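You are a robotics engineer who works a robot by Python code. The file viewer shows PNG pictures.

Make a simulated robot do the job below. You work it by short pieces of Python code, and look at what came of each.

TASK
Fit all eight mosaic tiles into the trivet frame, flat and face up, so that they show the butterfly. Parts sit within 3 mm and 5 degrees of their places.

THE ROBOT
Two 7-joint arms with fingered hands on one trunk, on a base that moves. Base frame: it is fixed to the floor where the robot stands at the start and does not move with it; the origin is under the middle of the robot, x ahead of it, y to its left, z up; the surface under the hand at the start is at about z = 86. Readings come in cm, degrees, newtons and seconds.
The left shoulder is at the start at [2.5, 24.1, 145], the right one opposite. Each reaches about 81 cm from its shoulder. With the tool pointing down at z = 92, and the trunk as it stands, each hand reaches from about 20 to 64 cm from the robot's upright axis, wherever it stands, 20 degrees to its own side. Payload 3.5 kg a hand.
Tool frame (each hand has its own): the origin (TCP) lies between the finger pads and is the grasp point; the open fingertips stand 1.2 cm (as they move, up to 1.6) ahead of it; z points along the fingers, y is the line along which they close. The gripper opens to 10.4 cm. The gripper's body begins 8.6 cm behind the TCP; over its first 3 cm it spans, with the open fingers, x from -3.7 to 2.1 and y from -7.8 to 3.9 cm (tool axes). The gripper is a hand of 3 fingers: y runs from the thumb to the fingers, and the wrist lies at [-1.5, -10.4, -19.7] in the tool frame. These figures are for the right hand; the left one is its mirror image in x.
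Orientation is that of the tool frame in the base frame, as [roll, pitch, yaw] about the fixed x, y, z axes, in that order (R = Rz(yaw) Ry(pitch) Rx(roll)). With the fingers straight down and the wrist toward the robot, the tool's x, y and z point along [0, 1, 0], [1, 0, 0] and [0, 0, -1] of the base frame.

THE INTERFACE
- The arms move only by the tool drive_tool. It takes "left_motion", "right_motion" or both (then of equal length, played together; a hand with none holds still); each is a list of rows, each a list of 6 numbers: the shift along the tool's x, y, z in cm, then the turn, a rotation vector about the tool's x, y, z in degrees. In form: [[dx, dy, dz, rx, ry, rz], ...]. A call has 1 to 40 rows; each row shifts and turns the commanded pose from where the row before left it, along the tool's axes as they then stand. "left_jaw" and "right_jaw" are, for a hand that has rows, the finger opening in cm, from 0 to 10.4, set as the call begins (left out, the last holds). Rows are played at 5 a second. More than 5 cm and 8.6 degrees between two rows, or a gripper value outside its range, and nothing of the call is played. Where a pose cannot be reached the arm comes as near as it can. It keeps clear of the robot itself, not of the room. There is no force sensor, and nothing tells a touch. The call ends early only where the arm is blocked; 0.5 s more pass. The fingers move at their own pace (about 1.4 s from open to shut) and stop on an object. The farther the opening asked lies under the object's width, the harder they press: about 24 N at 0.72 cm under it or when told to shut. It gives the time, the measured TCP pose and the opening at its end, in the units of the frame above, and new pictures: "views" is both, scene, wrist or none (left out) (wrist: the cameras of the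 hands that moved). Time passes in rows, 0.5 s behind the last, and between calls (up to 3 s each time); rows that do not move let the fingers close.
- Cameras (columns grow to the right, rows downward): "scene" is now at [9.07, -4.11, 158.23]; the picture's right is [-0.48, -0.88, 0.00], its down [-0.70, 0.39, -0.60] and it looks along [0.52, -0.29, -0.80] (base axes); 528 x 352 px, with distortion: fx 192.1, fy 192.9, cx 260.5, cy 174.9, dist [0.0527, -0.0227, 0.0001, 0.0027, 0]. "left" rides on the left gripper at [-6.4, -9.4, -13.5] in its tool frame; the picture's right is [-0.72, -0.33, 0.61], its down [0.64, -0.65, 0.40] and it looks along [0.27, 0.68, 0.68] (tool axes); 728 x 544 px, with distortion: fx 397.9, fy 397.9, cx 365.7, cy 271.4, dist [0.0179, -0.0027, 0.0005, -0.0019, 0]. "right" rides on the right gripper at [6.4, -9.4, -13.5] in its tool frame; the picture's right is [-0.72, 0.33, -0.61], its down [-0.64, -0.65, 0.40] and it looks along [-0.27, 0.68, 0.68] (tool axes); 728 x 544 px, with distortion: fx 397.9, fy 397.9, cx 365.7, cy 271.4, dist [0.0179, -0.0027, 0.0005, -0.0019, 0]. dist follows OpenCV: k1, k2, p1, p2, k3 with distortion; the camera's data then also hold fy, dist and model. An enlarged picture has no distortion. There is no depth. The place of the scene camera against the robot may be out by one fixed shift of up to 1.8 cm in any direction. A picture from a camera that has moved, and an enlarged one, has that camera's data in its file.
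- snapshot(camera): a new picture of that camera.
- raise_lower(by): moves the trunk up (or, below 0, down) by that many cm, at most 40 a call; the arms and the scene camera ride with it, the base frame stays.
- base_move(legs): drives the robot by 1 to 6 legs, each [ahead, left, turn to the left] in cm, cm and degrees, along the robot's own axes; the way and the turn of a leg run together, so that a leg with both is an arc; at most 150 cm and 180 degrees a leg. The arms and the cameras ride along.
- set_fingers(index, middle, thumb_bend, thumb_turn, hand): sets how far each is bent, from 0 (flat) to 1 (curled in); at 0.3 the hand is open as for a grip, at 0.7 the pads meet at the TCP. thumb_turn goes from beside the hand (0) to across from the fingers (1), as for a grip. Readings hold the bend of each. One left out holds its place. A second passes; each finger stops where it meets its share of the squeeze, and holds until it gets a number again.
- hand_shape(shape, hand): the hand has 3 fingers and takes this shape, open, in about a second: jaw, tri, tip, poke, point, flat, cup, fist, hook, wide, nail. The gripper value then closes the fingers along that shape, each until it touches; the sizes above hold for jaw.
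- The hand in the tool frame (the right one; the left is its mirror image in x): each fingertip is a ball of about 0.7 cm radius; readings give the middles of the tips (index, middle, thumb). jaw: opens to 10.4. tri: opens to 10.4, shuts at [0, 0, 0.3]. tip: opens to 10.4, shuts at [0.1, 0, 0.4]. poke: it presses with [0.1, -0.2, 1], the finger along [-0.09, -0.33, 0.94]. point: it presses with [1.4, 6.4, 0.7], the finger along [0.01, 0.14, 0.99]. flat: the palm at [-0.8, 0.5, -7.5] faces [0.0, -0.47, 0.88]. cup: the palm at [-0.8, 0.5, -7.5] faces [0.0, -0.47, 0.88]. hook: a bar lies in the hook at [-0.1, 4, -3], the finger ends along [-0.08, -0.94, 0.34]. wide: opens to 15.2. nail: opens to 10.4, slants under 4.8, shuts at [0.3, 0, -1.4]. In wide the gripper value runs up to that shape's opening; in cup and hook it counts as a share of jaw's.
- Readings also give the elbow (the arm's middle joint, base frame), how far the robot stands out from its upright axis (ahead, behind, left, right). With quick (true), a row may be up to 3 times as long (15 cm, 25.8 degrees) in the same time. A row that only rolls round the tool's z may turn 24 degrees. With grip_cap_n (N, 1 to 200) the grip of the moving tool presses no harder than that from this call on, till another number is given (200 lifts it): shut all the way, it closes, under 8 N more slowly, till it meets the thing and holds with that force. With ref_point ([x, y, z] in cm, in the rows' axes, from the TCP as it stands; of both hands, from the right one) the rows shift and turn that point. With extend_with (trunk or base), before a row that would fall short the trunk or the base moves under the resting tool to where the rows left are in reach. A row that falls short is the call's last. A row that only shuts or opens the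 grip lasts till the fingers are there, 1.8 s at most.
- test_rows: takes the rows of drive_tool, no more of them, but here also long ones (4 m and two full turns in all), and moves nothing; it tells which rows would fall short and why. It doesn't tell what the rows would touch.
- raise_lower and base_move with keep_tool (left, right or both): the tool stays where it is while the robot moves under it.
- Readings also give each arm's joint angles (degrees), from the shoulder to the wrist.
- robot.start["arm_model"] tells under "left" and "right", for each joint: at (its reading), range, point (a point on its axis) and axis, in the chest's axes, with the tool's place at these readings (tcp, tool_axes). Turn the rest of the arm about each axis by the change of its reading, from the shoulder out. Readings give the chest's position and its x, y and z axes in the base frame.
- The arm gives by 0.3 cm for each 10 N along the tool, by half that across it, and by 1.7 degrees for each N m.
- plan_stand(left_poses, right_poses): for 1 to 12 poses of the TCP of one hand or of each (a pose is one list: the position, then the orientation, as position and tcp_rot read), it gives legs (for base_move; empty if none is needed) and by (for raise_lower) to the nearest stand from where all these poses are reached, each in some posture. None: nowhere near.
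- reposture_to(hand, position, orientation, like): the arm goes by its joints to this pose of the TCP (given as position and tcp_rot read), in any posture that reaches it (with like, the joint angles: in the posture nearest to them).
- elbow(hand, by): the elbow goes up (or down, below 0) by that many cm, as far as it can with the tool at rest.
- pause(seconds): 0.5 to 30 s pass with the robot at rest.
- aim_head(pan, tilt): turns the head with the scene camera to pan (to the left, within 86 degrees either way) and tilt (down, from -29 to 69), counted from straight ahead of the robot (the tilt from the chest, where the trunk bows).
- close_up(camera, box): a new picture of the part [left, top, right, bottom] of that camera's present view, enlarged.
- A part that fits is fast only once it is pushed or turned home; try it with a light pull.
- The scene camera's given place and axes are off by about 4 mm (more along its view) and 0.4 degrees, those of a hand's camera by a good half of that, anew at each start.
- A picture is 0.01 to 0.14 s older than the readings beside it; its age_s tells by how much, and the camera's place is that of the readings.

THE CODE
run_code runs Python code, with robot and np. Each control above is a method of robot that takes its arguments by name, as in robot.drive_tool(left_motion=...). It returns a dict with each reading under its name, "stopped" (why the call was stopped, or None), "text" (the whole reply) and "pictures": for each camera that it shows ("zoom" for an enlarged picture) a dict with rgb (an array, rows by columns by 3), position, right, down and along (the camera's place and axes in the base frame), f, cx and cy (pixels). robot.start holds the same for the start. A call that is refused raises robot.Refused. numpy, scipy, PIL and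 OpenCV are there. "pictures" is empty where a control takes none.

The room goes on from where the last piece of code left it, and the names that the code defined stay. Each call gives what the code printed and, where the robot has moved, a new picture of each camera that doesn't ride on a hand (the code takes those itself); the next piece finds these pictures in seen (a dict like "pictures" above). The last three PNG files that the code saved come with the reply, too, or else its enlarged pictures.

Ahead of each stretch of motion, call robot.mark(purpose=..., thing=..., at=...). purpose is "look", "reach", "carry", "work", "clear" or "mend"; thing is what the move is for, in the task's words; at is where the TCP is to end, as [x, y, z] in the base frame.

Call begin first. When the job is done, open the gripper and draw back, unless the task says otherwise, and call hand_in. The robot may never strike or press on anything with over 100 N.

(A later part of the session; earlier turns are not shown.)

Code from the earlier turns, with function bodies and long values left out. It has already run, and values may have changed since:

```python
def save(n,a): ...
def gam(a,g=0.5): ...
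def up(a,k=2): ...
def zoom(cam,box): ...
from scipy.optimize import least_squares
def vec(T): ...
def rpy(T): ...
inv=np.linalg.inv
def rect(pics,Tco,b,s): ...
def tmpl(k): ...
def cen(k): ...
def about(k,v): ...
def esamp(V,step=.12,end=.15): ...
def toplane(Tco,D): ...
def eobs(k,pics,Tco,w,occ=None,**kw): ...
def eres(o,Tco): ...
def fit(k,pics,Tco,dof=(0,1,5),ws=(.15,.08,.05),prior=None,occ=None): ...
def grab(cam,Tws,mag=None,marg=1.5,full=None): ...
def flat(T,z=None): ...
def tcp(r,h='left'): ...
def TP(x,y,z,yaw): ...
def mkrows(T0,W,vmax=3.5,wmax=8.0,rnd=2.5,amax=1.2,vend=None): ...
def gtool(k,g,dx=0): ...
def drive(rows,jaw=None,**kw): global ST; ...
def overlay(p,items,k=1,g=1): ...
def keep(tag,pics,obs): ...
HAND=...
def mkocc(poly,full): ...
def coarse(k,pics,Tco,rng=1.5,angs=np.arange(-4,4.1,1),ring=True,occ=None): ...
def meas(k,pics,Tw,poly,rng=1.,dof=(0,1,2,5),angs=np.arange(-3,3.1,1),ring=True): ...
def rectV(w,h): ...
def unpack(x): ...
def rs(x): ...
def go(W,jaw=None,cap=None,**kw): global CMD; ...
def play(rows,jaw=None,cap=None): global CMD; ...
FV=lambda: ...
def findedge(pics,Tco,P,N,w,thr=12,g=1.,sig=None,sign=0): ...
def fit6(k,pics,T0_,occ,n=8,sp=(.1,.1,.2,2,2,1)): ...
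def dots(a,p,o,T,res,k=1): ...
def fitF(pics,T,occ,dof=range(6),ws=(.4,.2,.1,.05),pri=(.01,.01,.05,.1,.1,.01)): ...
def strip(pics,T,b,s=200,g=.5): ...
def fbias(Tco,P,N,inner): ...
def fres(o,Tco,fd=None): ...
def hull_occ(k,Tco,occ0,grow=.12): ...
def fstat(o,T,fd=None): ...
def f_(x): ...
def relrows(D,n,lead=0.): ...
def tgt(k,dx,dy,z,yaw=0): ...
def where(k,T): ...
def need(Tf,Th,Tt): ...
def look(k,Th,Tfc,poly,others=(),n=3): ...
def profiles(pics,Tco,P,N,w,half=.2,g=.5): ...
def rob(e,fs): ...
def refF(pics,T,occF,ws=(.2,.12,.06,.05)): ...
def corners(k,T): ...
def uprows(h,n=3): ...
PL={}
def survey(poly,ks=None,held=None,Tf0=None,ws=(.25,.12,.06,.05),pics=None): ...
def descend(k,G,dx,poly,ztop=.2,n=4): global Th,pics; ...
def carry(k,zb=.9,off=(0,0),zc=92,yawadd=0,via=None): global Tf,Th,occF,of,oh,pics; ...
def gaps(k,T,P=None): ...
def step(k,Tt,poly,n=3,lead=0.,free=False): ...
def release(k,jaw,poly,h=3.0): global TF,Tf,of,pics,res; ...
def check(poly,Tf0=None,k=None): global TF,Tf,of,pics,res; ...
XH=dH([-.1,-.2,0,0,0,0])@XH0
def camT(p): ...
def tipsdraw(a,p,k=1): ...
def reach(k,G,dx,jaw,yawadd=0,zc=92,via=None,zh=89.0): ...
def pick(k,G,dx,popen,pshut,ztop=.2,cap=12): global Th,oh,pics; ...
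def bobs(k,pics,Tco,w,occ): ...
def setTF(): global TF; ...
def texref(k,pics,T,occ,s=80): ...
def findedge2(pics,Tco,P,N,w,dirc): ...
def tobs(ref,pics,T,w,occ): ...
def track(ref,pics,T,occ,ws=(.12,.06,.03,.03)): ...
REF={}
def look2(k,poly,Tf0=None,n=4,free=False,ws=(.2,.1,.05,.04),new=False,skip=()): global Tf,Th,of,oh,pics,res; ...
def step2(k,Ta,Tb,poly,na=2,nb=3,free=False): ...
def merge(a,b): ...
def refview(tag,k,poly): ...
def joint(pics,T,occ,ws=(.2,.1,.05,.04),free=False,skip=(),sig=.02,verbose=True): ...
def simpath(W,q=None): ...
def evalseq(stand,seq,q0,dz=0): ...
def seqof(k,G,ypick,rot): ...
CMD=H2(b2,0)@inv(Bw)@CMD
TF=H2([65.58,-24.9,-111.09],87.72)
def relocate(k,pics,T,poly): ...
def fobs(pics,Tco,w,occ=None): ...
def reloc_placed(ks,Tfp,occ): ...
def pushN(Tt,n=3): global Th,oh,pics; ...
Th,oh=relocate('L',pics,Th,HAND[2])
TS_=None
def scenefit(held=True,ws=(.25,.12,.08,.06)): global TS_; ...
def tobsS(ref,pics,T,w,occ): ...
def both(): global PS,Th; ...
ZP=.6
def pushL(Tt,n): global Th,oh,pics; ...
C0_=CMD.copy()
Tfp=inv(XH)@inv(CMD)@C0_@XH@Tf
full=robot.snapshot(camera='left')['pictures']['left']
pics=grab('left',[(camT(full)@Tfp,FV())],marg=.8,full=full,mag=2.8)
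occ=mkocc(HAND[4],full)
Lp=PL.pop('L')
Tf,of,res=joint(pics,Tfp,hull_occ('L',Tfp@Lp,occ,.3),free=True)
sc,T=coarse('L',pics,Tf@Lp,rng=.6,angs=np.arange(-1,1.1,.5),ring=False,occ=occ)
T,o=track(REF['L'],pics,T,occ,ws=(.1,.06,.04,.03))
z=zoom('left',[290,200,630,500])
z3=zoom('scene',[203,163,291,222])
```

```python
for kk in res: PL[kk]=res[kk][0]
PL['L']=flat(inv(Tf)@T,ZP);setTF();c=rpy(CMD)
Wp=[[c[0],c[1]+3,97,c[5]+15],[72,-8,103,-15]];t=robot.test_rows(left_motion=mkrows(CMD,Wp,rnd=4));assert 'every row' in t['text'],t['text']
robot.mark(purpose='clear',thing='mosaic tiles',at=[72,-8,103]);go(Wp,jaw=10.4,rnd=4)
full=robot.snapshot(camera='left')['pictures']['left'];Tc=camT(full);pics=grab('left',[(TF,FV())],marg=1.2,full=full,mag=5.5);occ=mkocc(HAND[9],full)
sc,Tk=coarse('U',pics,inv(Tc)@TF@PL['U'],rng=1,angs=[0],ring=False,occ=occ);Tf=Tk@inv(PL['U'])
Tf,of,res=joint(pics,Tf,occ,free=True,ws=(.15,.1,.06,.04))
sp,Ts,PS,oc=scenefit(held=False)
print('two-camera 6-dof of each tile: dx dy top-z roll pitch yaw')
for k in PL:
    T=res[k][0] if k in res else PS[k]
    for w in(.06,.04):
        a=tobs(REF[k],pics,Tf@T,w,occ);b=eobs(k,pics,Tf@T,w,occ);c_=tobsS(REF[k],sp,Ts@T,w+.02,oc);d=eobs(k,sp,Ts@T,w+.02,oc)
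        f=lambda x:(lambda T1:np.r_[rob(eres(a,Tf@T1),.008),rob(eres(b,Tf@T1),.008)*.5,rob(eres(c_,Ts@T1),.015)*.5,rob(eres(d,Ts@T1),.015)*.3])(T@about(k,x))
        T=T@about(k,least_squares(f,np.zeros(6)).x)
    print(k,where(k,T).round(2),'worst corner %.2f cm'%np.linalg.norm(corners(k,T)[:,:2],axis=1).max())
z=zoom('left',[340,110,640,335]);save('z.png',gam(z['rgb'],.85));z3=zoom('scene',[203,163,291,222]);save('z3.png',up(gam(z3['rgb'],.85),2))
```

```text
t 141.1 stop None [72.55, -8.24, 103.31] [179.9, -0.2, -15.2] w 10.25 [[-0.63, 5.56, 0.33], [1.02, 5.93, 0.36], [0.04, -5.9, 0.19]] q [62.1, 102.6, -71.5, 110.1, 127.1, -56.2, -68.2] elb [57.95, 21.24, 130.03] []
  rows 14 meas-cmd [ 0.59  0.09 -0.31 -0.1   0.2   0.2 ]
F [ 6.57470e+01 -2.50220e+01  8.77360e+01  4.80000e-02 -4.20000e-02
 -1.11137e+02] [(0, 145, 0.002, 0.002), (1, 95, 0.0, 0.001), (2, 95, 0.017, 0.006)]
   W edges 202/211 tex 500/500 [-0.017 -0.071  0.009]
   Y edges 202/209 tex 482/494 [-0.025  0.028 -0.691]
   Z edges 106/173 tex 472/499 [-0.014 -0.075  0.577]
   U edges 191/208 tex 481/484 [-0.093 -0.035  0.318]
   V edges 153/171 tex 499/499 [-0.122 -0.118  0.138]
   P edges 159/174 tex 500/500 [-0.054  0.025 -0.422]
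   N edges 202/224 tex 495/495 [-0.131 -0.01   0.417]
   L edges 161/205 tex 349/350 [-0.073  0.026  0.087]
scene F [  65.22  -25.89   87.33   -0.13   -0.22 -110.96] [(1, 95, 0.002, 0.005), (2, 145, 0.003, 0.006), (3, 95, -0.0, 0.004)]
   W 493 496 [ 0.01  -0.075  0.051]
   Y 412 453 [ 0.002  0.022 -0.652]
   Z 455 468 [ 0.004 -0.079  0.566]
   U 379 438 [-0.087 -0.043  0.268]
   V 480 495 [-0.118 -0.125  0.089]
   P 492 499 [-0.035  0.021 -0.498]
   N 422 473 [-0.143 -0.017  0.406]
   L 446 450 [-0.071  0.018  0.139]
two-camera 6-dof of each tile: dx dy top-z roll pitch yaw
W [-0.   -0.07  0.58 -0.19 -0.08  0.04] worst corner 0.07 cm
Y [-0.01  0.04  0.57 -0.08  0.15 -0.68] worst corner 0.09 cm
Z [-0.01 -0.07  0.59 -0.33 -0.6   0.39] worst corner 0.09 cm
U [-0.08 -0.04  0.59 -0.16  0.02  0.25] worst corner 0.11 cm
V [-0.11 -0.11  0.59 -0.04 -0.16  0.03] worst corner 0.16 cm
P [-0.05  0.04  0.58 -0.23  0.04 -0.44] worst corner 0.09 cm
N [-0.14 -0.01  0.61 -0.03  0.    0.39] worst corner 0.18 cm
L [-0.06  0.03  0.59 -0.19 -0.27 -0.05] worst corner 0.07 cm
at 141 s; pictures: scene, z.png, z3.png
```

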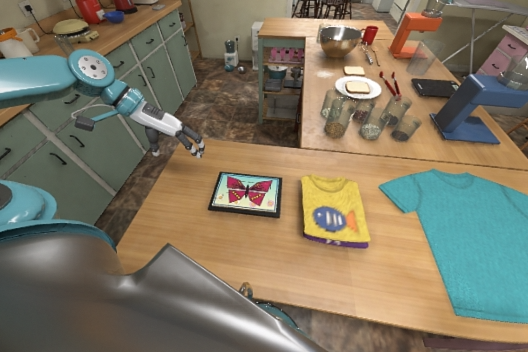

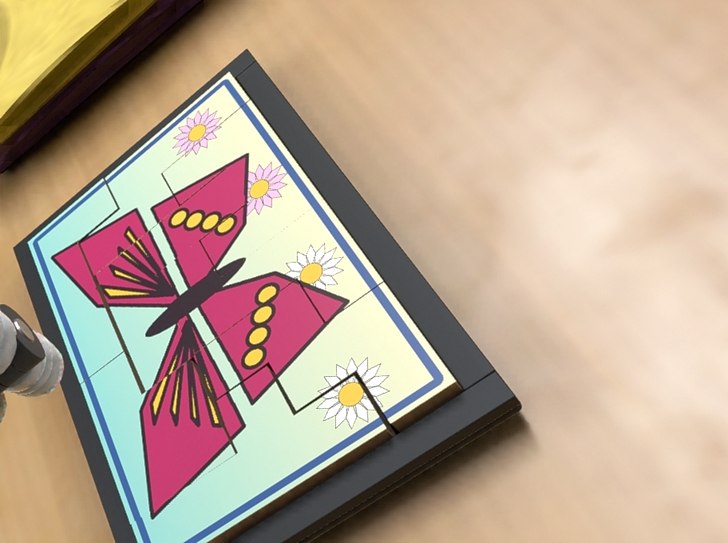

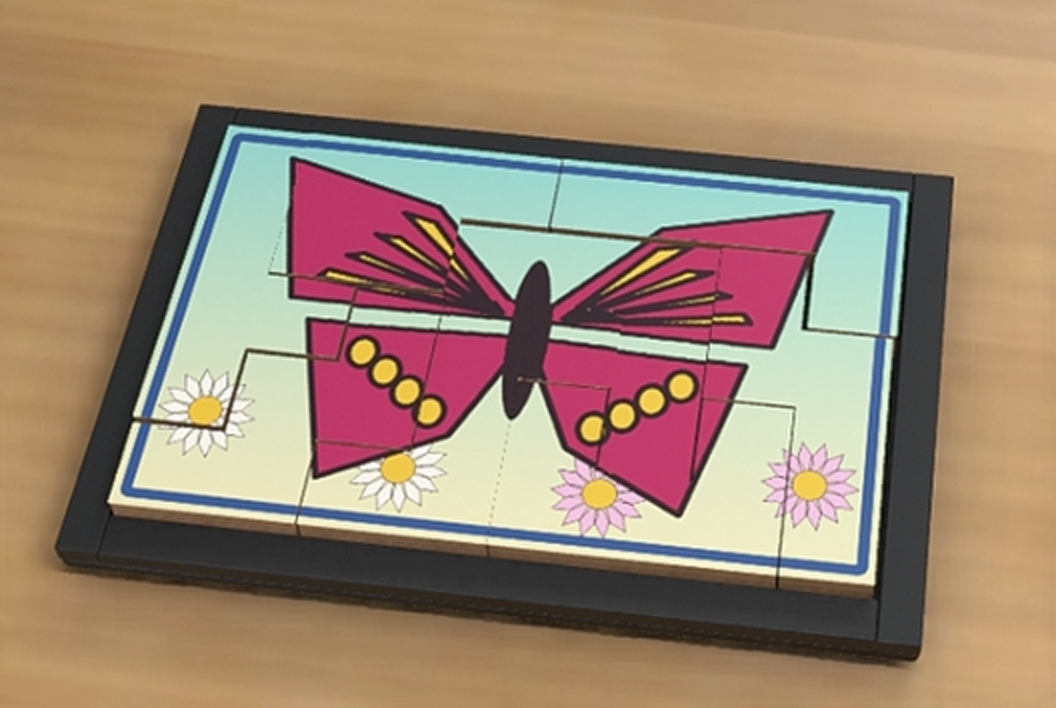

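Request:
hand_in()

```text
Handed in.
```

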